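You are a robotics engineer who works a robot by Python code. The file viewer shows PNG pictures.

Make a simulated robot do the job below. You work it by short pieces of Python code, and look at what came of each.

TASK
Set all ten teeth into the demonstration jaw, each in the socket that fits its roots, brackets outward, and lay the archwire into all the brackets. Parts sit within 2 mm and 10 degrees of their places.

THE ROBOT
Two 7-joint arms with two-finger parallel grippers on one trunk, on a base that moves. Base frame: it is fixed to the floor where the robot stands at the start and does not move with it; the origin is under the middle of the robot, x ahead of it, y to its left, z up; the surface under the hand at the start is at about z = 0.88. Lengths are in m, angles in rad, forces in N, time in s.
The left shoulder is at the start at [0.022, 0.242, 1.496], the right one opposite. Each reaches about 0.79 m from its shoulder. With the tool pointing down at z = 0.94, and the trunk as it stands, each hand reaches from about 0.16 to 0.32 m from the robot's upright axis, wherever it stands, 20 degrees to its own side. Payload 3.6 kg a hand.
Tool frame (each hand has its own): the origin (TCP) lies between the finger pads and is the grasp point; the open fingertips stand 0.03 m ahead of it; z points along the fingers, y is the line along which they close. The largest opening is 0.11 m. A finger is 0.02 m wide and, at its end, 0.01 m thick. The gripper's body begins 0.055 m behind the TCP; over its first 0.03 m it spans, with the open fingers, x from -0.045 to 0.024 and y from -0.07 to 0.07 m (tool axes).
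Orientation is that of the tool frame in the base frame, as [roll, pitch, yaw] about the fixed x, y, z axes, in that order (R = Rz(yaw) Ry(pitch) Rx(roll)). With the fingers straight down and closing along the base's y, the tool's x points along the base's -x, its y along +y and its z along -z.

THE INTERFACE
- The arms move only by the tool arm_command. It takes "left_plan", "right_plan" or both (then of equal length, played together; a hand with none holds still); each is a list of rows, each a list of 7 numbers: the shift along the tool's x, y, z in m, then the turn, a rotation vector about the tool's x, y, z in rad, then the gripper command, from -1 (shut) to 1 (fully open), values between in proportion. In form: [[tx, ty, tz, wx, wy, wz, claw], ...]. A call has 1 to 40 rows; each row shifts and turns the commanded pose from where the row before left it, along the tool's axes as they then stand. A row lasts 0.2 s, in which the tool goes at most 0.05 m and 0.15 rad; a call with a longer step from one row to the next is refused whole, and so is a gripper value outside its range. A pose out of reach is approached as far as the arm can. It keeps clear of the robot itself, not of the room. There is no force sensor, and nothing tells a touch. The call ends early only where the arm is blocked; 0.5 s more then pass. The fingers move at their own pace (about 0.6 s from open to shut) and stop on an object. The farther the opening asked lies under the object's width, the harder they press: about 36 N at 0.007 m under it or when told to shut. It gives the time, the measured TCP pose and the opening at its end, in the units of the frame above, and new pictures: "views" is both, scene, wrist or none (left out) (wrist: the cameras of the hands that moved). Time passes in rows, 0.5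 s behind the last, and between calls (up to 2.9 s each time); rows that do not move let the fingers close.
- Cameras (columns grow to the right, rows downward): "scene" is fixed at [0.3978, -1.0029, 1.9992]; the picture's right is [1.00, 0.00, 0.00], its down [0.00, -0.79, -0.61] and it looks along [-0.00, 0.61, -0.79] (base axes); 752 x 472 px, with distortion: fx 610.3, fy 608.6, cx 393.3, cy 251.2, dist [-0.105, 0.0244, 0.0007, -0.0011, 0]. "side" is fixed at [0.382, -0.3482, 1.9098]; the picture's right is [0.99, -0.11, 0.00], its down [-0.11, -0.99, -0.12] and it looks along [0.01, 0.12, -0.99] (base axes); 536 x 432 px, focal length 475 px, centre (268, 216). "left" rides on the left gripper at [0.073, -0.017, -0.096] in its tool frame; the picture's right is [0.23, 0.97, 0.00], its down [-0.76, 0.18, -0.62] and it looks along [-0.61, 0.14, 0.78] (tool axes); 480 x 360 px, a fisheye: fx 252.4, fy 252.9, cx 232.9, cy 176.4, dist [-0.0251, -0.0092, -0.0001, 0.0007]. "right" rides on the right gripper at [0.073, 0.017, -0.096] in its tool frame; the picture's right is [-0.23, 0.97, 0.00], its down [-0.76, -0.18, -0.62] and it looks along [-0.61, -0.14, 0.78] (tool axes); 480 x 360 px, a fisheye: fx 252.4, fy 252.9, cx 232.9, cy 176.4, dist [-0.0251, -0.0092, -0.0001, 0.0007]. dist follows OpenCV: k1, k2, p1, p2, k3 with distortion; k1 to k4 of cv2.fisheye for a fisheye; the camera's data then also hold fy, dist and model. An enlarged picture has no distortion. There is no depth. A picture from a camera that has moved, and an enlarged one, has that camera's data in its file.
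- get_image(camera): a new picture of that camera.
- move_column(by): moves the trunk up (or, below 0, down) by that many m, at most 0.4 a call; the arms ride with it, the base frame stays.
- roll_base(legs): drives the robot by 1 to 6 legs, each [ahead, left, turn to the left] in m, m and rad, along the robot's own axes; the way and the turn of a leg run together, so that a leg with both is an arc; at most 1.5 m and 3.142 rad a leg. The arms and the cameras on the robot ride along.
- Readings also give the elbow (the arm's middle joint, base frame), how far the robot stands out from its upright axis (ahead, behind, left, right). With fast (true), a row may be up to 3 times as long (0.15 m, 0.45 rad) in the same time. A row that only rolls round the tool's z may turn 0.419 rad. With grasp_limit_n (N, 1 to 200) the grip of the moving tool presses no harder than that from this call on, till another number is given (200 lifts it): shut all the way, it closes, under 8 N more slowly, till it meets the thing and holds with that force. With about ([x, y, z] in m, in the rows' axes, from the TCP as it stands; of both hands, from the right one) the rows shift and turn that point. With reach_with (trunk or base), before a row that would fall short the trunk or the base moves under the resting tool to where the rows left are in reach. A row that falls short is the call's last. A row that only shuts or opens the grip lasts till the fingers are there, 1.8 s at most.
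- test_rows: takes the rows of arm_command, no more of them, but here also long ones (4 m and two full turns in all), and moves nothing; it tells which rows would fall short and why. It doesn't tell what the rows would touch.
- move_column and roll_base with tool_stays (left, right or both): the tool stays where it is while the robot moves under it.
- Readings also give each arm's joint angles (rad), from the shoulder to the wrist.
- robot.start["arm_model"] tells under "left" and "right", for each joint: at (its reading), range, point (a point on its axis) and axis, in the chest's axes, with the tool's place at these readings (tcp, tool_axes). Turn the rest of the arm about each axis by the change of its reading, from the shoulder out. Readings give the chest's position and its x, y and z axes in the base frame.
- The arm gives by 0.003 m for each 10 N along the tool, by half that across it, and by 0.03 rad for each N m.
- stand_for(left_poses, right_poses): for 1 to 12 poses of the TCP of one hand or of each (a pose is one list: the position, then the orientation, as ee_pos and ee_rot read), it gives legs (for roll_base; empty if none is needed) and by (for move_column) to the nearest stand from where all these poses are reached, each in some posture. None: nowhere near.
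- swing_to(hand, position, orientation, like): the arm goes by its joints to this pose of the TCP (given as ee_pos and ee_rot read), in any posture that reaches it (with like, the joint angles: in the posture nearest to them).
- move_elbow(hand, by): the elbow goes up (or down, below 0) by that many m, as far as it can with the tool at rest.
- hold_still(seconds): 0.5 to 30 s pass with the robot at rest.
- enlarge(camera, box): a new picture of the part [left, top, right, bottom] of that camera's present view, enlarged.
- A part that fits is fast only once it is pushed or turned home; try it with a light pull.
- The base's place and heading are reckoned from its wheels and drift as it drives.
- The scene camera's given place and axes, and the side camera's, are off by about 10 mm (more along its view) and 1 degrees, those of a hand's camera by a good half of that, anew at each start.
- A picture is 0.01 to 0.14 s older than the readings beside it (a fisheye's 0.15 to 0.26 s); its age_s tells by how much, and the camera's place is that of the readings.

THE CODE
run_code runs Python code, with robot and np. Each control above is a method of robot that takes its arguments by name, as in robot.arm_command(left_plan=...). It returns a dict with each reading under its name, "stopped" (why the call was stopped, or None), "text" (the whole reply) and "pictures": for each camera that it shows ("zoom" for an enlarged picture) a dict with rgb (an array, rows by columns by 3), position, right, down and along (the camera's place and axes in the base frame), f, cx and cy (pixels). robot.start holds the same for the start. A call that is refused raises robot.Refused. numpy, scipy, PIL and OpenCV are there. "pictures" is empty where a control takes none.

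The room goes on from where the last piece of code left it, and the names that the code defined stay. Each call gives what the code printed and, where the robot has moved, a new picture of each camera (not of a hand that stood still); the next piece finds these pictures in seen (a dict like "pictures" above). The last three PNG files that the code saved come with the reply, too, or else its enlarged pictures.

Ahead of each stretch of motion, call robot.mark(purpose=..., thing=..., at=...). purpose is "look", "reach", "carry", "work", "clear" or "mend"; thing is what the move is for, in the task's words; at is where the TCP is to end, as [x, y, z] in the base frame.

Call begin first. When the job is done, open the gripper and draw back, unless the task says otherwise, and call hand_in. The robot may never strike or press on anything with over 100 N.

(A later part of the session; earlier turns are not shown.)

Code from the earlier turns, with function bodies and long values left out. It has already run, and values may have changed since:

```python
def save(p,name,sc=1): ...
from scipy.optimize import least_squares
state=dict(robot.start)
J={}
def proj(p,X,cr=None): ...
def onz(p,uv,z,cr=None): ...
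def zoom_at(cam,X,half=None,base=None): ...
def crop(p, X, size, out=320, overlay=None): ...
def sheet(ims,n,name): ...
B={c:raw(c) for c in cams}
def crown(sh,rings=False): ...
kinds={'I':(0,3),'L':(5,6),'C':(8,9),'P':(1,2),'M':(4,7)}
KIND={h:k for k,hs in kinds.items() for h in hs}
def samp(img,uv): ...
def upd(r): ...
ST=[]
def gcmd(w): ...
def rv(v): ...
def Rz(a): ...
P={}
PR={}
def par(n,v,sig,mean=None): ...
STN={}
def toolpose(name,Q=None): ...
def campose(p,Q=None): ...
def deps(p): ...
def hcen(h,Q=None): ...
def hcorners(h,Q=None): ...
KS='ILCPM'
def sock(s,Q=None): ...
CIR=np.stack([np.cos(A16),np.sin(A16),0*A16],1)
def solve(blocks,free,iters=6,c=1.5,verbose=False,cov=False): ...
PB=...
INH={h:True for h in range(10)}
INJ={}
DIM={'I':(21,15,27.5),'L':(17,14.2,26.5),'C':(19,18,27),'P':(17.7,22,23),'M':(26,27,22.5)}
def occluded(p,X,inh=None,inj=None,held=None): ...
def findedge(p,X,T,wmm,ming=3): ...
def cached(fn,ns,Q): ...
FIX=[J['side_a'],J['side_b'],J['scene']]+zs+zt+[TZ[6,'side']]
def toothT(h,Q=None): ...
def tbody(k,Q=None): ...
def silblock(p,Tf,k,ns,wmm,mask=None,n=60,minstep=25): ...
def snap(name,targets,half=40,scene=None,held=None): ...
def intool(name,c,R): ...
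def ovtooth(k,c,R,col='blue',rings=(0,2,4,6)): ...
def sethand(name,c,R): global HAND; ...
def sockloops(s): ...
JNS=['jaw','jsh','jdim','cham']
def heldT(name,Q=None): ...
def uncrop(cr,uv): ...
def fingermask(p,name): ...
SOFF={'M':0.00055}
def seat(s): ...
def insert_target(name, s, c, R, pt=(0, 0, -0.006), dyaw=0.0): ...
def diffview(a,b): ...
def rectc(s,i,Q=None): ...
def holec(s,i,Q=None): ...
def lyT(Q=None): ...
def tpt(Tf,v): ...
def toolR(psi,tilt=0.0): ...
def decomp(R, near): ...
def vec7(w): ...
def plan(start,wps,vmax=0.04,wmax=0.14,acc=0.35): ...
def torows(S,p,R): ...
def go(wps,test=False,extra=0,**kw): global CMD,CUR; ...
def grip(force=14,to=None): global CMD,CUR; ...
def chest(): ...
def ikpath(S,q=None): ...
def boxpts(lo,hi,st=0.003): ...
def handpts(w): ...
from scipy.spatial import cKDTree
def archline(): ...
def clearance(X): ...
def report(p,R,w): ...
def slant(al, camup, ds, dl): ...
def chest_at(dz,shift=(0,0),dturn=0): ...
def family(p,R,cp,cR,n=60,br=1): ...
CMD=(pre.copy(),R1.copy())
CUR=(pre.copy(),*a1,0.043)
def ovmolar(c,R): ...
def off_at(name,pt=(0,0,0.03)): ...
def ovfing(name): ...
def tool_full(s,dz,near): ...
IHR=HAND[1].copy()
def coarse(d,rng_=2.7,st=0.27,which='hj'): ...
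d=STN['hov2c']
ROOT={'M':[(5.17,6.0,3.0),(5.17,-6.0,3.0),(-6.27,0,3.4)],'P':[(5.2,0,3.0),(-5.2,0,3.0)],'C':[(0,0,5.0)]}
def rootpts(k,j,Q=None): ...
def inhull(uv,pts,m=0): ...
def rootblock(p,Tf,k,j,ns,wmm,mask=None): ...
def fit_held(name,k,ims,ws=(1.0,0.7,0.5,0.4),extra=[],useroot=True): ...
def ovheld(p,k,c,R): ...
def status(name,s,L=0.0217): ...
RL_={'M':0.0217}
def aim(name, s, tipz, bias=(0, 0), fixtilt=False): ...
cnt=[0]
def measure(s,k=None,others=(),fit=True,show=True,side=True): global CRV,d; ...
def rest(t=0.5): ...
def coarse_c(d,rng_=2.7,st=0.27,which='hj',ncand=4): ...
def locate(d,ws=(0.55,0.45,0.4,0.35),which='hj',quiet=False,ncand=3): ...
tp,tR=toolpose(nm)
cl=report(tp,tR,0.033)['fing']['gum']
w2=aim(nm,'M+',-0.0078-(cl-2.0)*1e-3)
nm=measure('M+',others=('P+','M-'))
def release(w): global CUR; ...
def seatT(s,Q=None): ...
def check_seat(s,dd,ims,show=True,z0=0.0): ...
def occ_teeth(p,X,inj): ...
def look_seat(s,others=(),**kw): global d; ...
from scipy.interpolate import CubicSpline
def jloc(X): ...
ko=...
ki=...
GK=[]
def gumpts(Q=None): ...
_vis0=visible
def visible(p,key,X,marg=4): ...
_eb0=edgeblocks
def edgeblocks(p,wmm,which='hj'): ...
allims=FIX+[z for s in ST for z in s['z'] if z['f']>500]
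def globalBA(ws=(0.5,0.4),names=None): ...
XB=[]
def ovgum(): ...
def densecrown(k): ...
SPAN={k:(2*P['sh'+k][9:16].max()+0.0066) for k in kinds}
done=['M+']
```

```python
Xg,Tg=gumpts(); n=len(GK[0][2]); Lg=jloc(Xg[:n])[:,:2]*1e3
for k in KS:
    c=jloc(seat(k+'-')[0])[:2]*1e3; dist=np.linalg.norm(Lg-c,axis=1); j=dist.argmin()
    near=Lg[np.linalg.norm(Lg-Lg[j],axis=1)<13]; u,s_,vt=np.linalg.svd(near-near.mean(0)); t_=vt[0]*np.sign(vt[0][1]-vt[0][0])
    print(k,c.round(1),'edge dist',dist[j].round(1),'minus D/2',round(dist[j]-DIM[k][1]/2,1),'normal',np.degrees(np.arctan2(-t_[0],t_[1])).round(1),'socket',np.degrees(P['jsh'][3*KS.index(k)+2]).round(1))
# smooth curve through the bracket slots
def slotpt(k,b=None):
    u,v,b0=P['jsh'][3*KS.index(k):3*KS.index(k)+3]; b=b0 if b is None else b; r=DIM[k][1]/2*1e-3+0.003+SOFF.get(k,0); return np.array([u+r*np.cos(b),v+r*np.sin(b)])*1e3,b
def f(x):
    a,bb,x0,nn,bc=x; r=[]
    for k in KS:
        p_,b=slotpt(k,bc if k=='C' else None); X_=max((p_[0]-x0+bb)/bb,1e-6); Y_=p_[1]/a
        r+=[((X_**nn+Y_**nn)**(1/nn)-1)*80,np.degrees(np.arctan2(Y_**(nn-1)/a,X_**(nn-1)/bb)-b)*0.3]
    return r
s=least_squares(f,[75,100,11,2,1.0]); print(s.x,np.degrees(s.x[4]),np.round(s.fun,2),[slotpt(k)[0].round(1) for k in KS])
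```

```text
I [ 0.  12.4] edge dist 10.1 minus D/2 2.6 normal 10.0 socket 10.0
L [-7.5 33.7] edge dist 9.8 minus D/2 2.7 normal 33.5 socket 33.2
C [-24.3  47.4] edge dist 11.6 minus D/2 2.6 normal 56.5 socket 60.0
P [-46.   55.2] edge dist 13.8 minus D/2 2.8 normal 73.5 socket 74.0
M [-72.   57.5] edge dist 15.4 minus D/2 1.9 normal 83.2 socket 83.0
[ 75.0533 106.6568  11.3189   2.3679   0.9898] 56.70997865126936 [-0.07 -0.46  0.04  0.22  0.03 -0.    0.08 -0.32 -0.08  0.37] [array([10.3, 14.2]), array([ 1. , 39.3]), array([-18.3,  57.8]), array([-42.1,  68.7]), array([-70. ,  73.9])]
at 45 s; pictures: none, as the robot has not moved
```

```python
P['jsh'][8]=0.988; PR['jsh'][0][8]=0.988
OFFH=np.zeros(3); OFFJ=np.zeros(3)
NAME={'I':'central incisor','L':'lateral incisor','C':'canine','P':'premolar','M':'molar'}
def grasp_pose(h,dx=0.0):
    c,R=toothT(h); b=P[f't{h}'][5]; psi=np.degrees(b)-270
    return c+Rz(b)@[0.0033,0,0.0345]+toolR(psi)[:,0]*dx,psi
def goto_tooth(h,dx=0.0,back=None):
    global d
    k=KIND[h]; pg,psi=grasp_pose(h,dx); pc=pg-OFFH; w=SPAN[k]+0.010; p0=CUR[0].copy()
    first=[(p0+[0,0,0.018],CUR[1],CUR[2],CUR[3],0.014),(np.array([*p0[:2],1.005]),CUR[1],CUR[2],CUR[3],0.03,0.025)] if back is None else back
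    wps=first+[(np.array([*pc[:2],1.0]),psi,0,w,0.04,0.025),(pc+[0,0,0.012],psi,0,w,0.02),(pc,psi,0,w,0.008)]
    robot.mark(purpose='reach',thing=NAME[k]+' tooth',at=pg.round(4).tolist())
    go(wps); rest(); return see_tooth(h,dx)
def see_tooth(h,dx=0.0,tag='at'):
    global d,OFFH
    cnt[0]+=1; name=f'{tag}{h}_{cnt[0]}'; c,R=toothT(h)
    near=sorted(range(10),key=lambda j:np.linalg.norm(hcen(j)-c))[1:7]
    d=snap(name,[c+[0,0,0.006]]+[hcen(j) for j in near],half=42,scene=c+[0,0,0.015]); locate(d,which='h')
    pg,psi=grasp_pose(h,dx); tp,tR=toolpose(name); print('tip off grasp (tool axes)',((tp+tR[:,2]*.03-pg+[0,0,.03])@tR*1e3).round(2),'tooth in tool',intool(name,c,R))
    if tag=='at': OFFH=off_at(name)
    o_=ovheld(d['z'][0],KIND[h],c,R)[:1]+ovtooth(KIND[h],c,R,rings=())+[(np.vstack([hcorners(h),hcorners(h)[:1]]),'red')]
    sheet([crop(d['z'][0],c+[0,0,.008],0.055,660,o_),crop(d['scene'],c+[0,0,.01],0.07,660,o_[1:])],2,'a.png'); return name
ROOT.update({'I':[(0,0,3.5)],'L':[(0,0,3.5)]})
p0=CUR[0].copy(); bk=p0-CMD[1][:,2]*0.012+[0,0,0.035]
back=[(p0+(bk-p0)*0.4,CUR[1],CUR[2],CUR[3],0.012),(bk+[0,0,0.02],CUR[1],CUR[2],CUR[3],0.03,0.02)]
pg,psi=grasp_pose(7); S=go(back+[(np.array([*pg[:2],1.0]),psi,0,0.044,0.04,0.025),(pg,psi,0,0.044)],test=True)
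Tm=cKDTree(densecrown('M')@Rz(seat('M+')[1]).T+seat('M+')[0]); hp=np.vstack(list(handpts(0.042).values()))
print([round(Tm.query(hp@toolR(s[3],s[4:6]).T+s[:3])[0].min()*1e3) for s in S[:10]],[round((hp@toolR(s[3],s[4:6]).T+s[:3])[:,2].min(),3) for s in S])
```

```text
19 every row is in reach
[4, 8, 24, 47, 55, 75, 102, 134, 169, 207] [np.float64(0.931), np.float64(0.942), np.float64(0.961), np.float64(0.985), np.float64(0.983), np.float64(0.981), np.float64(0.979), np.float64(0.978), np.float64(0.976), np.float64(0.975), np.float64(0.973), np.float64(0.972), np.float64(0.972), np.float64(0.971), np.float64(0.97), np.float64(0.969), np.float64(0.942), np.float64(0.922), np.float64(0.916)]
at 45 s; pictures: scene, side
```

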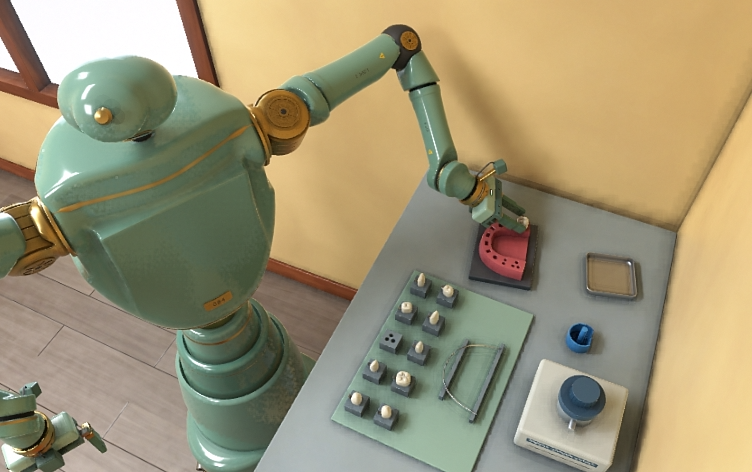

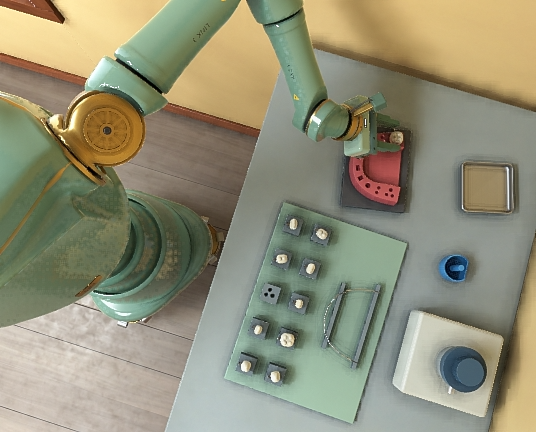

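```python
def goto_tooth(h,dx=0.0,back=None):
    global d
    k=KIND[h]; pg,psi=grasp_pose(h,dx); pc=pg-OFFH; w=SPAN[k]+0.011; p0=CUR[0].copy()
    first=[(p0+[0,0,0.022],CUR[1],CUR[2],CUR[3],0.013),(np.array([*p0[:2],1.01]),CUR[1],CUR[2],CUR[3],0.025,0.022)] if back is None else back
    wps=first+[(np.array([*pc[:2],1.0]),psi,0,w,0.04,0.02),(pc+[0,0,0.01],psi,0,w,0.015),(pc,psi,0,w,0.007)]
    robot.mark(purpose='reach',thing=NAME[k]+' tooth',at=pg.round(4).tolist())
    go(wps); rest(); return see_tooth(h,dx)
nm=goto_tooth(7,back=back)
```

```text
21 rows t 50.2 cmd [ 0.409  -0.4645  0.9455] meas-cmd mm [1.4 0.6 0.2] rot mrad [2.4 6.2 3.3] w 0.044 q [1.302, 0.735, -1.4, 1.679, 1.88, -1.843, 0.653] elb [0.4658, -0.1815, 1.1603]
rest t 50.7 [0.1 0.  0.1] w 0.044
at7_7 scores [31, 31, 28] n 60 med 0.38 p90 1.04 vis-read [ 0.2  0.8 -0.1 -0.2  0.5  1.1] act-cmd [ 0.8  1.6 -0.5] [3.5 5.8 1.3]
tip off grasp (tool axes) [1.81 0.18 0.47] tooth in tool (array([-1.82,  3.14, 34.01]), array([180. ,  -0.6, -89.9]))
at 51 s; pictures: scene, left, side, a.png
```

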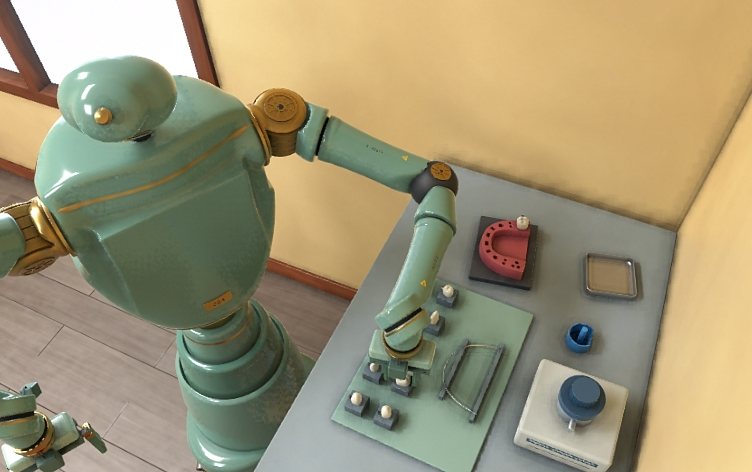

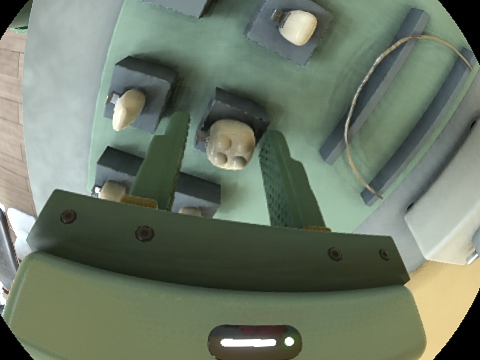

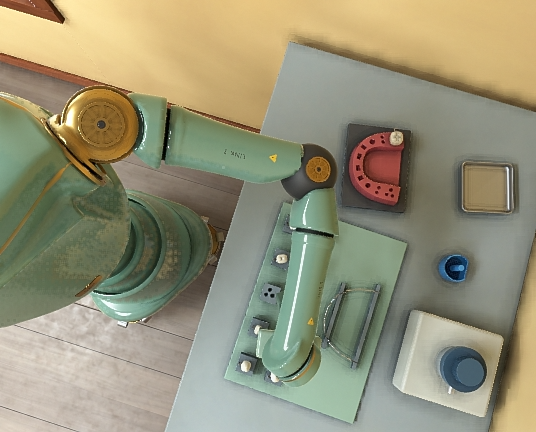

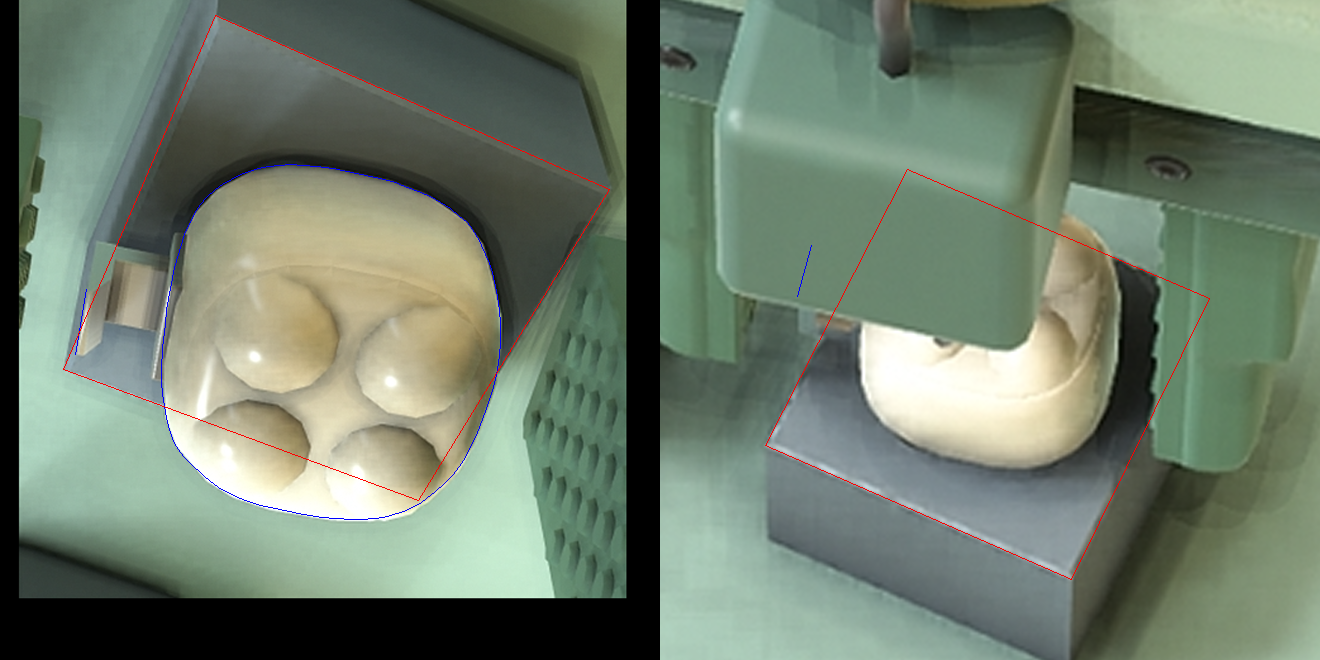

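```python
def take(h,name,dx=0.0,force=16):
    global IHR
    k=KIND[h]; c,R=toothT(h); tp,tR=toolpose(name); pg,psi=grasp_pose(h,dx); e=(tp+tR[:,2]*.03-pg+[0,0,.03])@tR
    fix=np.array([e[0] if abs(e[0])>(0.002 if k!='L' else 0.001) else 0,e[1] if abs(e[1])>0.0005 else 0,e[2] if abs(e[2])>0.0012 else 0])
    if fix.any(): grip(force,to=(CUR[0]-tR@fix,CUR[1],CUR[2]))
    else: grip(force)
    assert abs(state['left_width']-(SPAN[k]-0.0007))<0.0016,'odd width'
    sethand(name,c+tR@fix,R); HAND[0][1]=np.sign(HAND[0][1])*0.0033
    IHR=HAND[1].copy(); par('ih',[*HAND[0],0,0,0],[.001,.0005,.0007,.012,.03,.012]); INH[h]=False
def carry(s,tipz=0.005,L=None,others=()):
    k=s[0]; L=RL_[k] if L is None else L; cs,bs=seat(s); ht,hR=HAND
    psi=np.degrees(bs-np.arctan2(*(toolR(0)@hR[:,0])[1::-1])); psi+=360*np.round((np.degrees(bs)-270-psi)/360)
    ph=cs+[0,0,tipz]-toolR(psi)@(ht+hR@[0,0,-L])-OFFJ; p0=CUR[0].copy(); zc_=1.024
    wps=[(p0+[0,0,0.027],CUR[1],0,0,0.011),(np.array([*p0[:2],zc_]),CUR[1],0,0,0.025,0.025),(np.array([*ph[:2],zc_]),psi,0,0,0.04,0.015),(ph+[0,0,0.008],psi,0,0,0.012),(ph,psi,0,0,0.004)]
    robot.mark(purpose='carry',thing=f'{NAME[k]} tooth to its socket',at=(ph-[0,0,tipz+L]).round(4).tolist())
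    go(wps); rest()
take(7,nm); carry('M-'); nm=measure('M-',others=('P-','C-','L-','I-'),side=False); OFFJ=off_at(nm)
```

```text
t 51.9 w 0.0329 None [ 0.8  0.  -0.1]
21 rows t 56.3 cmd [ 0.6545 -0.1924  0.9816] meas-cmd mm [-0.3  0.8  1.3] rot mrad [-0.9 -0.7 -1.3] w 0.0329 q [1.332, 1.426, -1.408, 1.433, 2.049, -1.667, 1.098] elb [0.4634, 0.0172, 1.2262]
rest t 56.8 [-0.1  0.   0. ] w 0.0329
M-8 scores [550, 550, 550] n 710 med 0.17 p90 0.61 vis-read [ 0.1  0.4 -0.7  0.7 -0.4 -0.3] act-cmd [-1.   1.5 -0. ] [-2.4 -0.4 -1. ]
n 98 med 0.25 p90 0.74
in hand [-1.75  3.53 34.3 ] [ 0.27 -0.19  0.1 ] moved [0.07 0.23 0.29] sd [0.  0.  0.1 2.8 3.1 7.6] [49, 5, 0, 31, 0, 13, 0, 0]
  slip since last [0.07 0.23 0.29] [ 0.27 -0.19  0.1 ]
M-8 origin [-0.99 -1.46 26.4 ] tip [-1.06 -1.37  4.7 ] rot [ 0.24  0.17 -0.16]
at 57 s; pictures: scene, left, side, a.png
```

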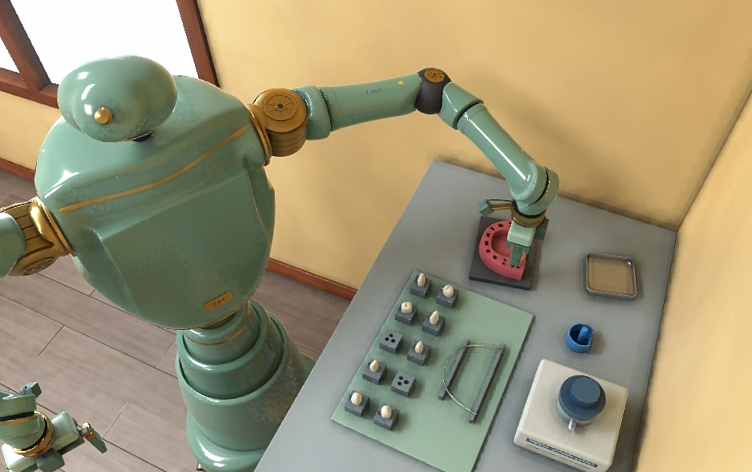

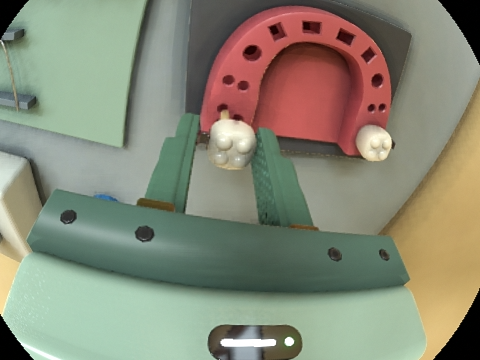

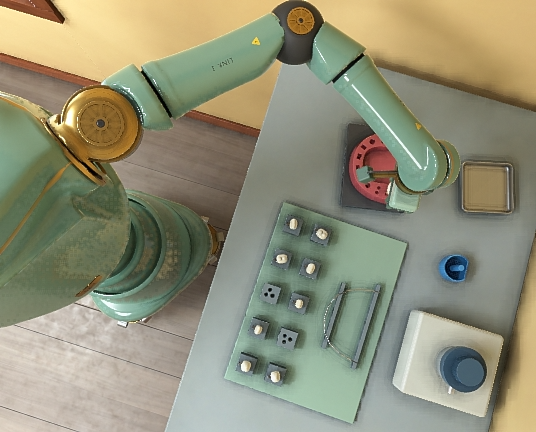

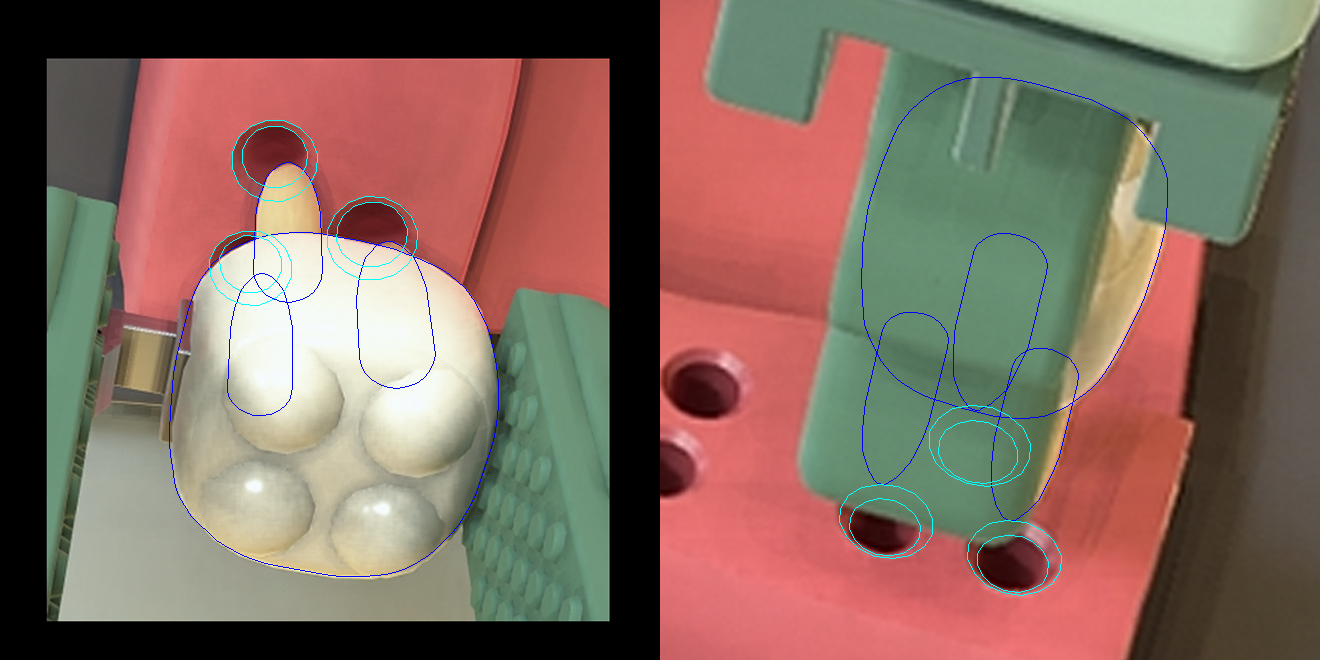

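```python
def enter(s,name,z=-0.002,others=(),**kw):
    c,R=heldT(name); z0=(c+R@[0,0,-RL_[s[0]]]-seat(s)[0])[2]
    w1=aim(name,s,max(z0-0.003,(z0+z)/2)); w2=aim(name,s,z)
    go([(*w1,0,0.002),(*w2,0,0.002)]); rest(); return measure(s,others=others,**kw)
nm=enter('M-',nm,others=('P-','C-','L-','I-'),side=False)
```

```text
4 rows t 58.0 cmd [ 0.6555 -0.1938  0.9749] meas-cmd mm [-0.6 -0.2 -0.1] rot mrad [-1.5  0.5 -1.3] w 0.0329 q [1.318, 1.412, -1.412, 1.415, 2.04, -1.642, 1.086] elb [0.4604, 0.0182, 1.2208]
rest t 58.5 [0. 0. 0.] w 0.0329
M-9 scores [485, 484, 484] n 645 med 0.17 p90 0.76 vis-read [ 0.9  0.5 -0.2  0.7 -0.8 -0.6] act-cmd [-0.4  0.9 -1.1] [-3.   0.5 -0.8]
n 92 med 0.26 p90 0.8
in hand [-1.75  3.57 34.27] [ 0.29 -0.2   0.02] moved [0.07 0.27 0.26] sd [0.1 0.  0.1 2.9 3.2 7.8] [44, 4, 0, 31, 0, 13, 0, 0]
  slip since last [ 0.    0.05 -0.03] [ 0.02 -0.   -0.08]
M-9 origin [ 0.4   0.68 18.67] tip [ 0.37  0.75 -3.03] rot [ 0.2   0.1  -0.06]
at 59 s; pictures: scene, left, side, a.png
```

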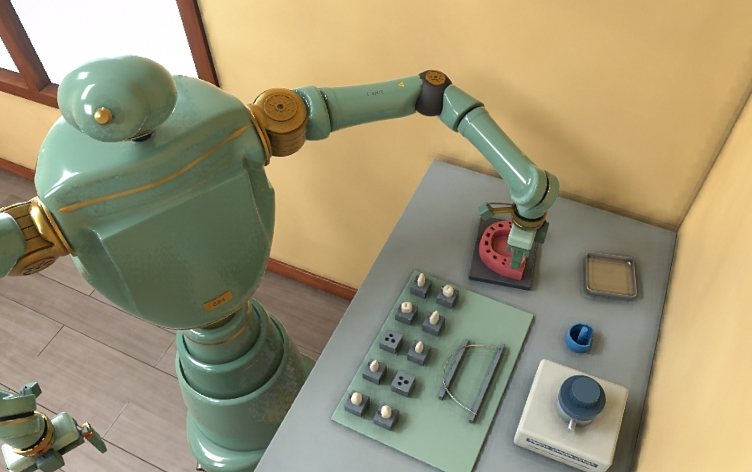

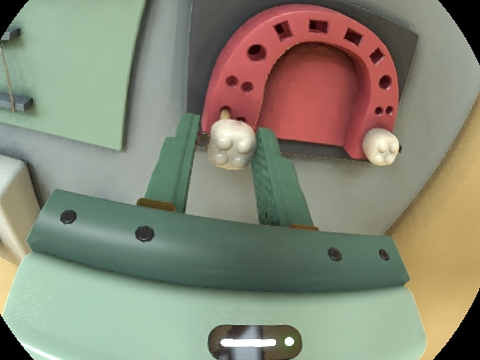

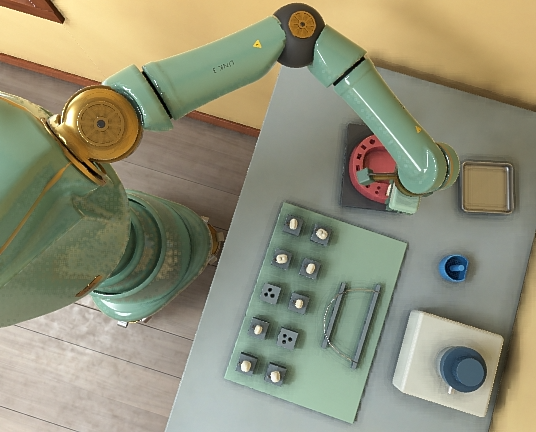

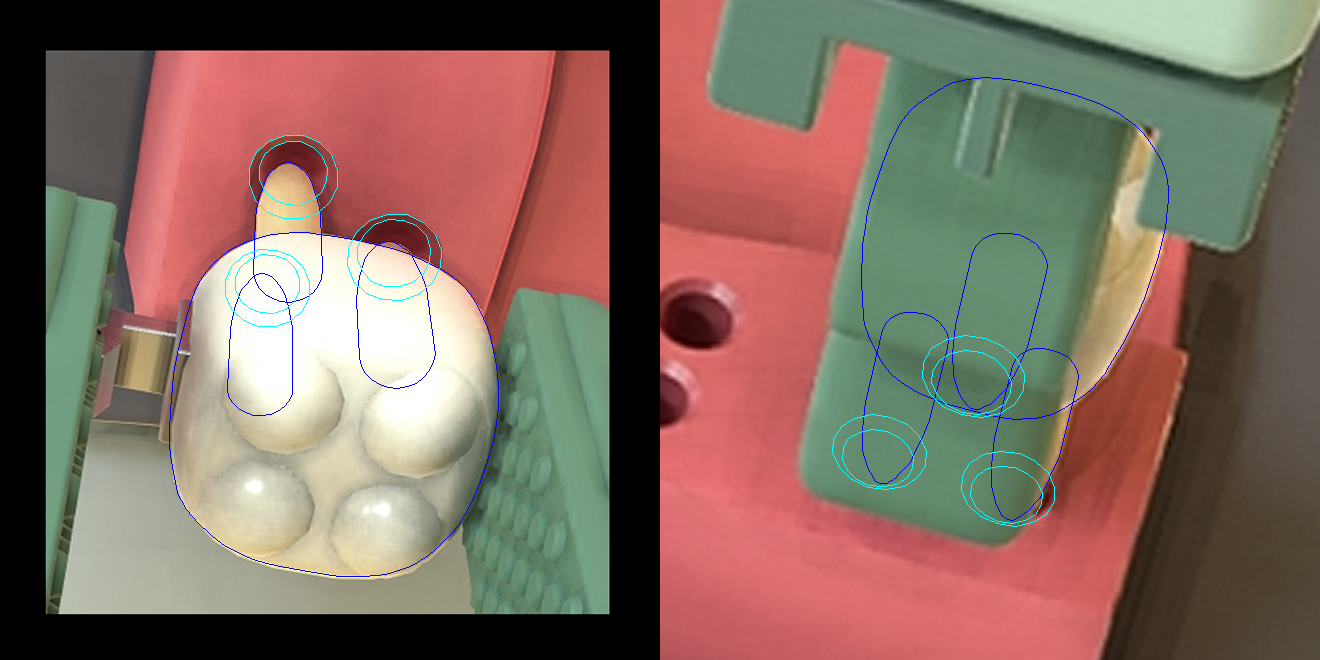

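```python
def aim(name,s,tipz,gain=0.75):
    k=s[0]; L=RL_[k]; c,R=heldT(name); cs,bs=seat(s); Rs=Rz(bs); cp,cR=STN[name]['cmd']
    da=np.arctan2(*(Rs.T@R[:,0])[1::-1]); W=Rz(-da) if abs(da)>np.radians(0.7) else np.eye(3)
    tip=c+R@[0,0,-L]; e=cs-tip; pn=tip+[gain*e[0],gain*e[1],e[2]+tipz]+W@(cp-tip); return (pn,*decomp(W@cR,CUR[1]))
def home(s,name,h,others=(),check=True):
    k=s[0]; L=RL_[k]; c,R=heldT(name); z0=(c+R@[0,0,-L]-seat(s)[0])[2]
    w1=aim(name,s,z0-0.002); w2=aim(name,s,z0-0.007); w3=aim(name,s,-L+0.0004)
    go([(*w1,0,0.002),(*w2,0,0.0025),(*w3,0,0.004)])
    assert abs(state['left_width']-(SPAN[k]-0.0007))<0.002,'odd width'
    robot.mark(purpose='clear',thing=NAME[k]+' tooth',at=(CUR[0]+[0,0,0.05]).round(4).tolist())
    release(SPAN[k]+0.006); INJ[s]=h
    if check: look_seat(s,others)
home('M-',nm,7,others=('P-','C-','L-','I-'))
```

```text
7 rows t 60.2 cmd [ 0.655  -0.1934  0.9567] meas-cmd mm [-0.5  0.2 -1.6] rot mrad [-0.4  0.1 -1.3] w 0.0329 q [1.279, 1.401, -1.422, 1.403, 2.012, -1.578, 1.058] elb [0.4652, 0.0149, 1.2191]
released t 61.8 w 0.0395 None
M-s10 scores [363, 363, 363] n 468 med 0.11 p90 0.75 vis-read [-0.1  0.3  0.3  0.6 -0.4 -0. ] act-cmd [-1.2  0.9 -0.9] [-0.7 -0.1 -0.6]
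n 59 med 0.31 p90 0.87
SEAT M- [ 0.45 -0.48 -0.05] [-0.3 -0.1  0.1] sd [ 0.1  0.1  0.1 10.2  8.1 10.6] [54, 5, 0]
at 62 s; pictures: scene, left, side, a.png
```

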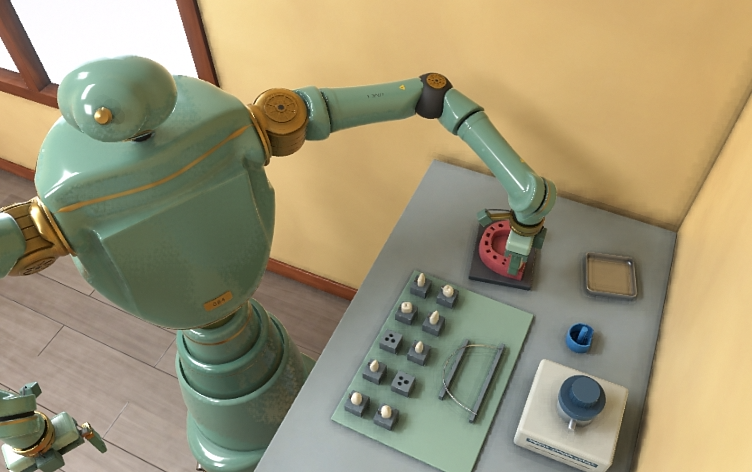

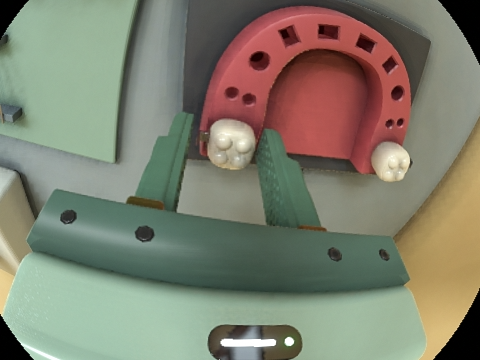

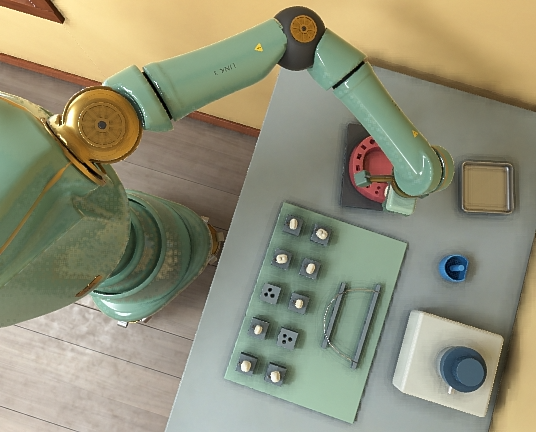

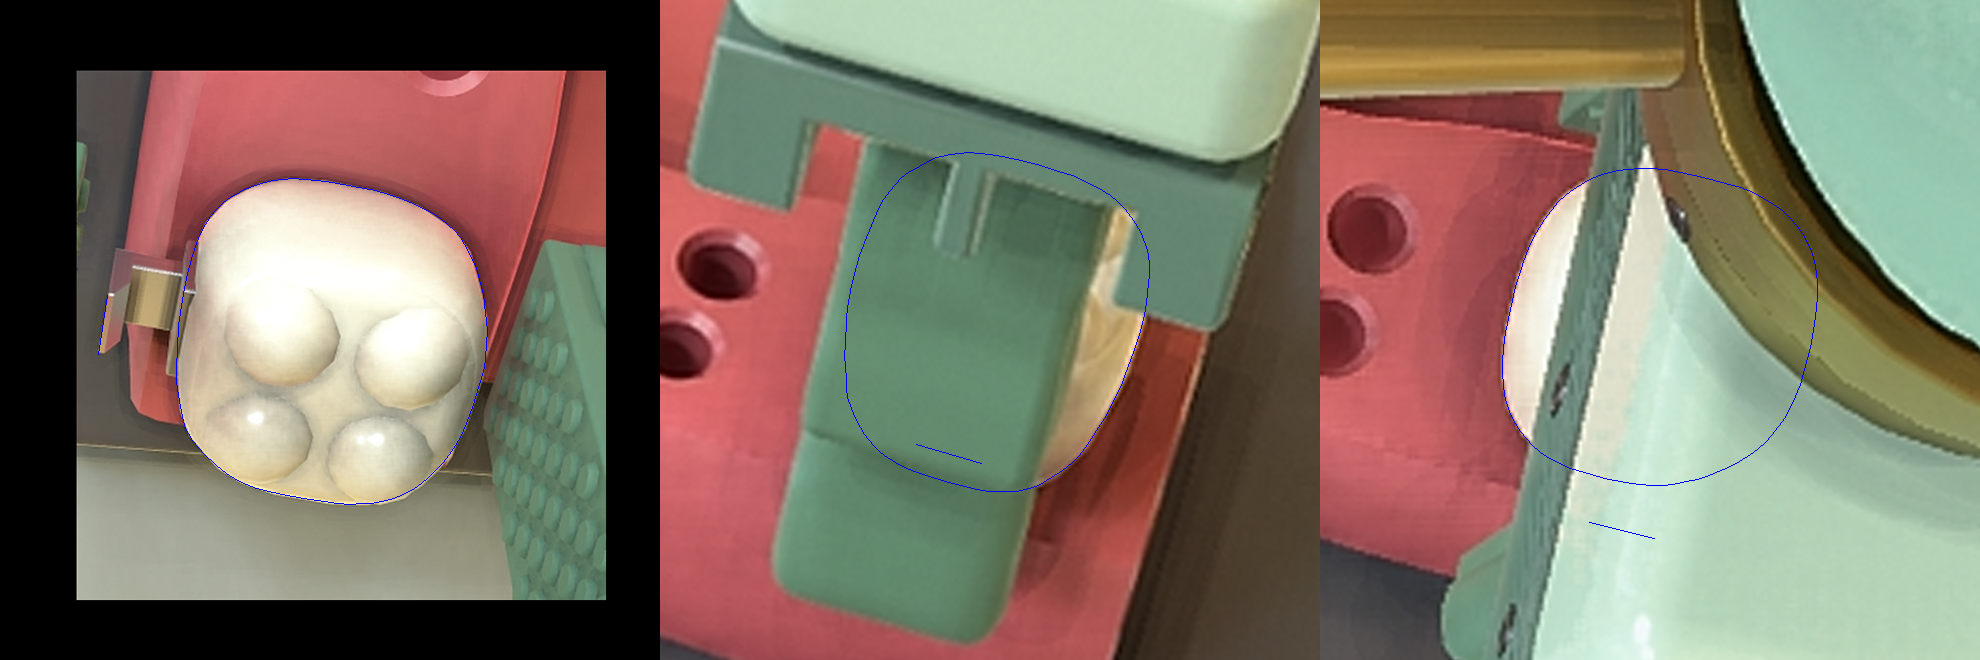

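```python
OFFJ=np.array([-0.0007,0.001,-0.0005])
nm=goto_tooth(2)
```

```text
17 rows t 65.5 cmd [ 0.4142 -0.3053  0.9461] meas-cmd mm [-0.5  0.6 -0.1] rot mrad [ 7.  -2.5 -2.5] w 0.0395 q [1.192, 1.232, -1.426, 2.168, 1.784, -1.695, 0.841] elb [0.472, -0.0274, 1.1937]
rest t 66.0 [ 0.1 -0.1  0.4] w 0.0395
at2_11 scores [39, 38, 36] n 65 med 0.39 p90 0.97 vis-read [ 1.  -0.   0.2  0.3  0.1 -0.2] act-cmd [-0.1  0.7  0.2] [ 5.2 -1.2 -3. ]
tip off grasp (tool axes) [-0.9  -0.61 -0.63] tooth in tool (array([ 0.89,  3.9 , 35.13]), array([-180. ,    0.3,  -90.2]))
at 66 s; pictures: scene, left, side, a.png
```

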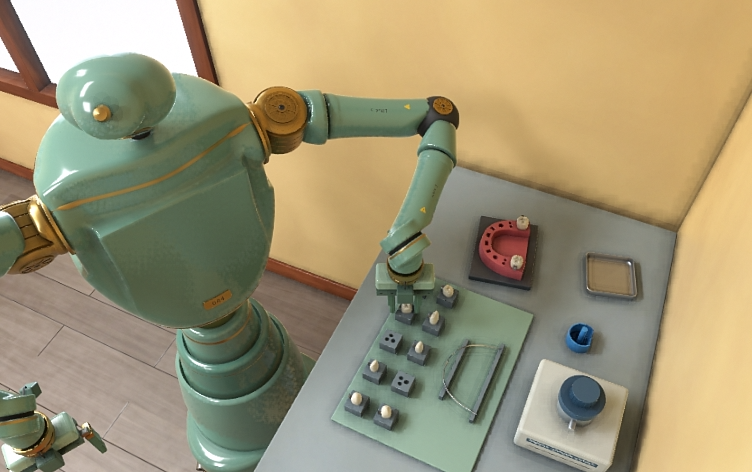

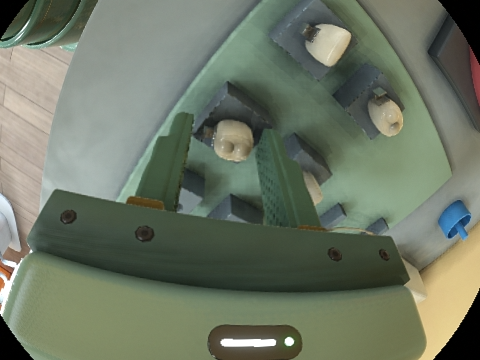

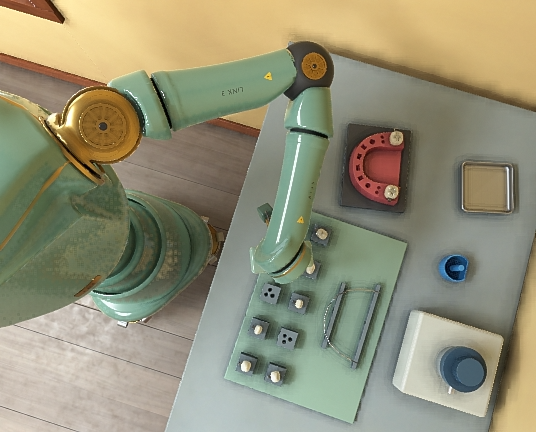

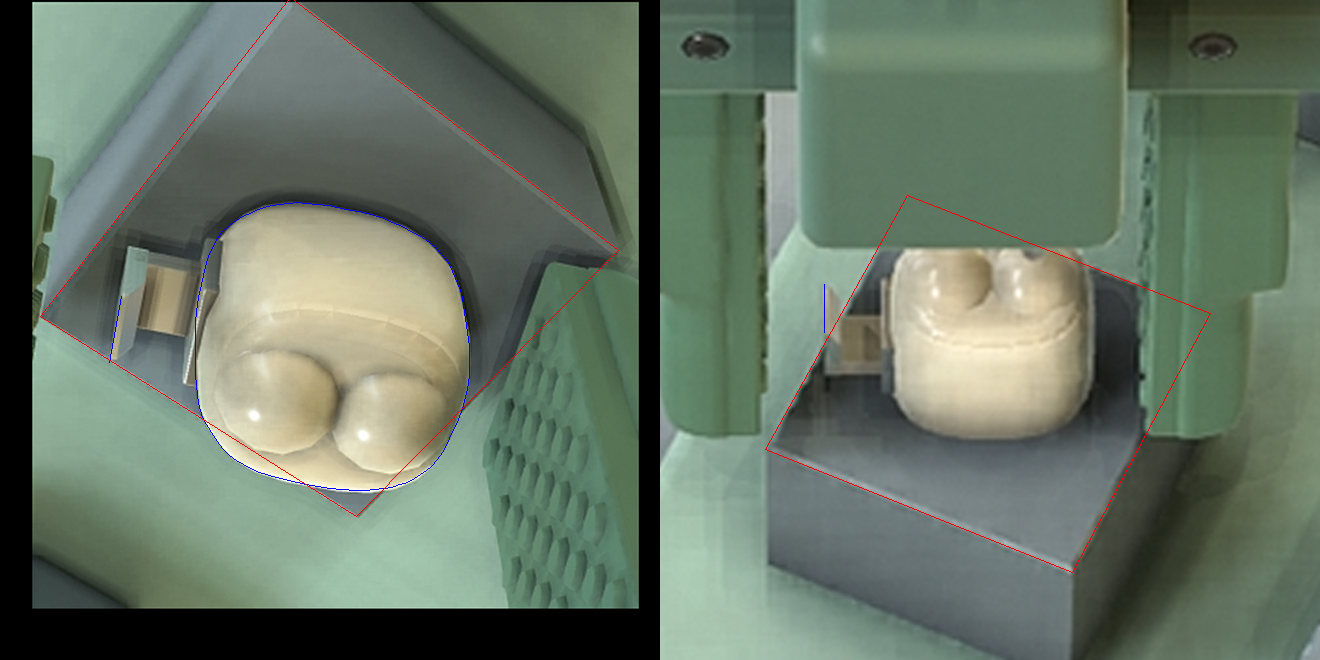

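```python
def take(h,name,dx=0.0,force=16,xt=0.0018):
    global IHR
    k=KIND[h]; c,R=toothT(h); tp,tR=toolpose(name); pg,psi=grasp_pose(h,dx); e=(tp+tR[:,2]*.03-pg+[0,0,.03])@tR
    fix=e*0.8 if (abs(e[0])>xt or abs(e[1])>0.0005 or abs(e[2])>0.0012) else np.zeros(3)
    if fix.any(): grip(force,to=(CUR[0]-tR@fix,CUR[1],CUR[2]))
    else: grip(force)
    assert abs(state['left_width']-(SPAN[k]-0.0007))<0.0016,'odd width'
    sethand(name,c+tR@fix*1.2,R); HAND[0][1]=np.sign(HAND[0][1])*0.0034
    IHR=HAND[1].copy(); par('ih',[*HAND[0],0,0,0],[.001,.0005,.0005,.012,.03,.012]); INH[h]=False
RL_['P']=0.023; P['rootL'][0]=0.023
take(2,nm); carry('P-'); nm=measure('P-',others=('C-','L-','I-','I+'),side=False,fit=False)
zh=zoom_at('side',hcen(2),base=B['side']); save(crop(zh,hcen(2),0.05,600),'b.png')
```

```text
t 67.2 w 0.0277 None [0.4 0.1 0.1]
17 rows t 71.0 cmd [ 0.6317 -0.1855  0.984 ] meas-cmd mm [1.1 2.2 0.4] rot mrad [-2.7  2.6 -2.1] w 0.0277 q [1.232, 1.487, -1.332, 1.55, 2.035, -1.644, 0.983] elb [0.4541, 0.0386, 1.2285]
rest t 71.5 [-0.1  0.1  0.1] w 0.0277
P-12 scores [499, 498, 498] n 685 med 0.17 p90 0.83 vis-read [-0.5  0.2 -0.6  0.4 -0.2  0.7] act-cmd [-0.2  2.5 -0.4] [-2.7  2.7 -4.5]
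P-12 origin [-1.61 -0.34 28.09] tip [-1.39 -0.35  5.09] rot [-0.03 -0.55 -0.26]
Traceback (most recent call last):
  File "code70", line 13, in <module>
    zh=zoom_at('side',hcen(2),base=B['side']); save(crop(zh,hcen(2),0.05,600),'b.png')
                                               ~~~~^^^^^^^^^^^^^^^^^^^^^^^^^^^^^^^^^^^
  File "code1", line 9, in save
    im=Image.fromarray(p['rgb'] if isinstance(p,dict) else p)
TypeError: a bytes-like object is required, not 'Image'
at 72 s; pictures: scene, left, side, a.png
```

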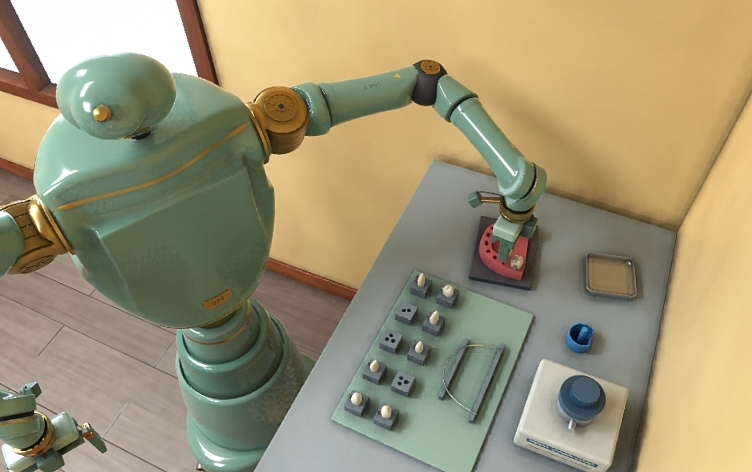

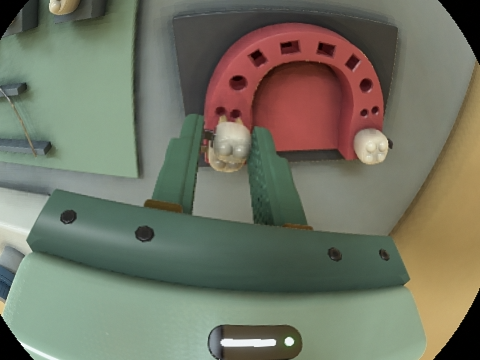

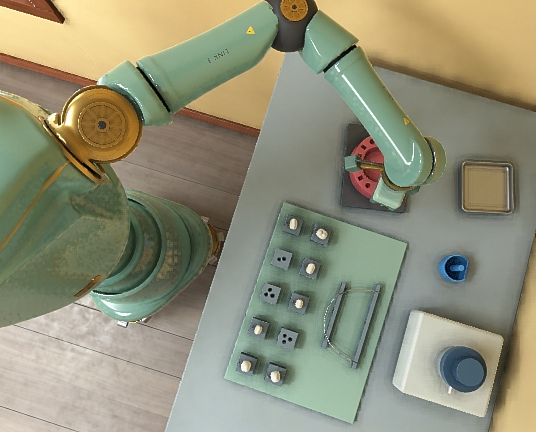

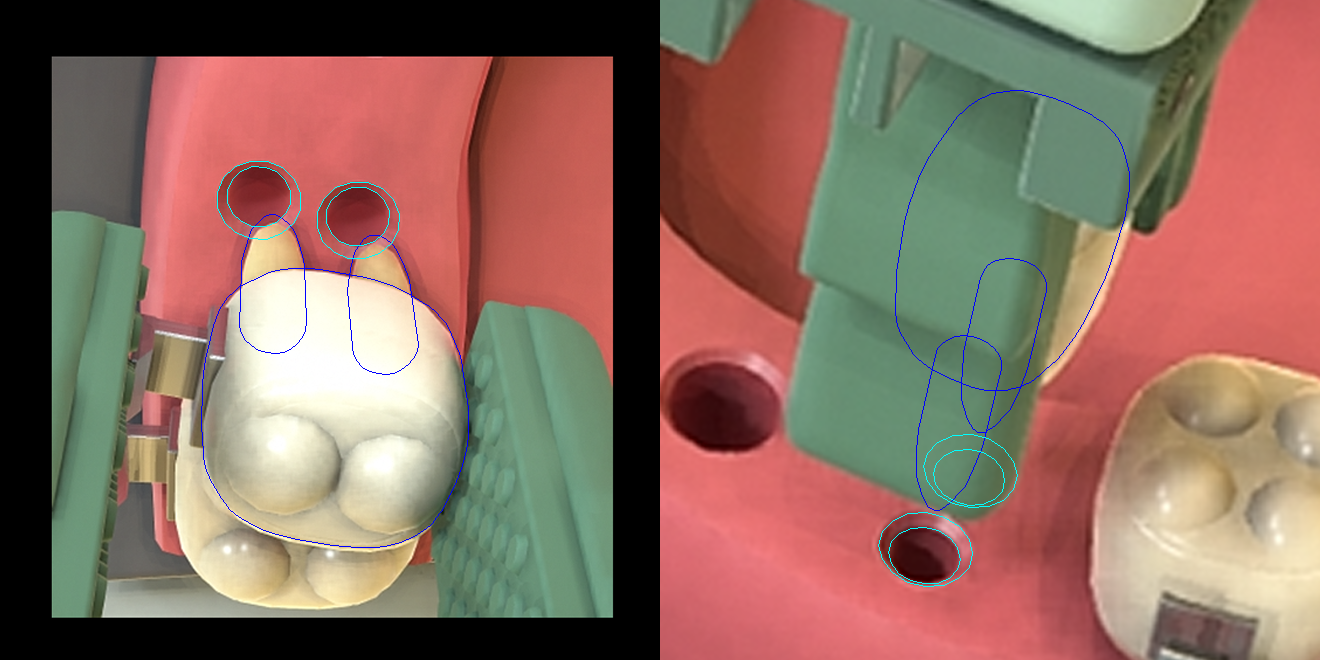

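```python
RL_['P']=0.0217; P['rootL'][0]=0.0217
fit_held(nm,'P',[d['z'][-1],d['scene']]); c,R=status(nm,'P-')
sk=[(l,'cyan') for l in sockloops('P-')]
hb=np.radians(180.6); ovh=[(hcen(2)+np.vstack([CIR,CIR[:1]])*0.0037+Rz(hb)@[x,0,-0.001],'cyan') for x in(0.0052,-0.0052)]
sheet([crop(d['z'][-1],c-[0,0,.003],0.05,660,ovheld(d['z'][-1],'P',c,R)+sk),crop(zh,hcen(2),0.05,660,ovh)],2,'b.png')
OFFJ=0.5*OFFJ+0.5*off_at(nm)
nm=enter('P-',nm,others=('C-','L-','I-','I+'),side=False)
```

```text
n 77 med 0.34 p90 0.89
in hand [-0.33  3.39 34.89] [-0.49 -0.08  0.04] moved [-0.35 -0.01  0.36] sd [0.2 0.1 0.3 2.3 2.6 6.5] [36, 0, 24, 17, 0, 0]
P-12 origin [-1.6   0.02 27.72] tip [-1.58  0.04  6.02] rot [ 0.05 -0.05 -0.3 ]
5 rows t 73.0 cmd [ 0.6311 -0.1866  0.9759] meas-cmd mm [ 0.4  2.2 -1. ] rot mrad [-2.7  2.6 -4.1] w 0.0277 q [1.216, 1.477, -1.337, 1.545, 2.019, -1.616, 0.974] elb [0.4556, 0.0373, 1.2296]
rest t 73.5 [ 0.1 -0.1  0. ] w 0.0277
P-13 scores [440, 439, 438] n 616 med 0.18 p90 0.94 vis-read [ 0.  -0.4  0.6  0.9 -0.9  0. ] act-cmd [-0.1  1.6 -0.8] [-3.2  2.6 -4.4]
n 77 med 0.23 p90 0.85
in hand [-0.27  3.4  34.78] [-0.47 -0.2   0.24] moved [-0.29 -0.    0.25] sd [0.2 0.1 0.4 2.5 2.5 6.3] [34, 0, 24, 19, 0, 0]
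  slip since last [ 0.06  0.   -0.12] [ 0.02 -0.12  0.2 ]
P-13 origin [ 0.41  0.43 19.38] tip [ 0.45  0.5  -2.32] rot [ 0.19 -0.1  -0.49]
at 73 s; pictures: scene, left, side, b.png, a.png
```

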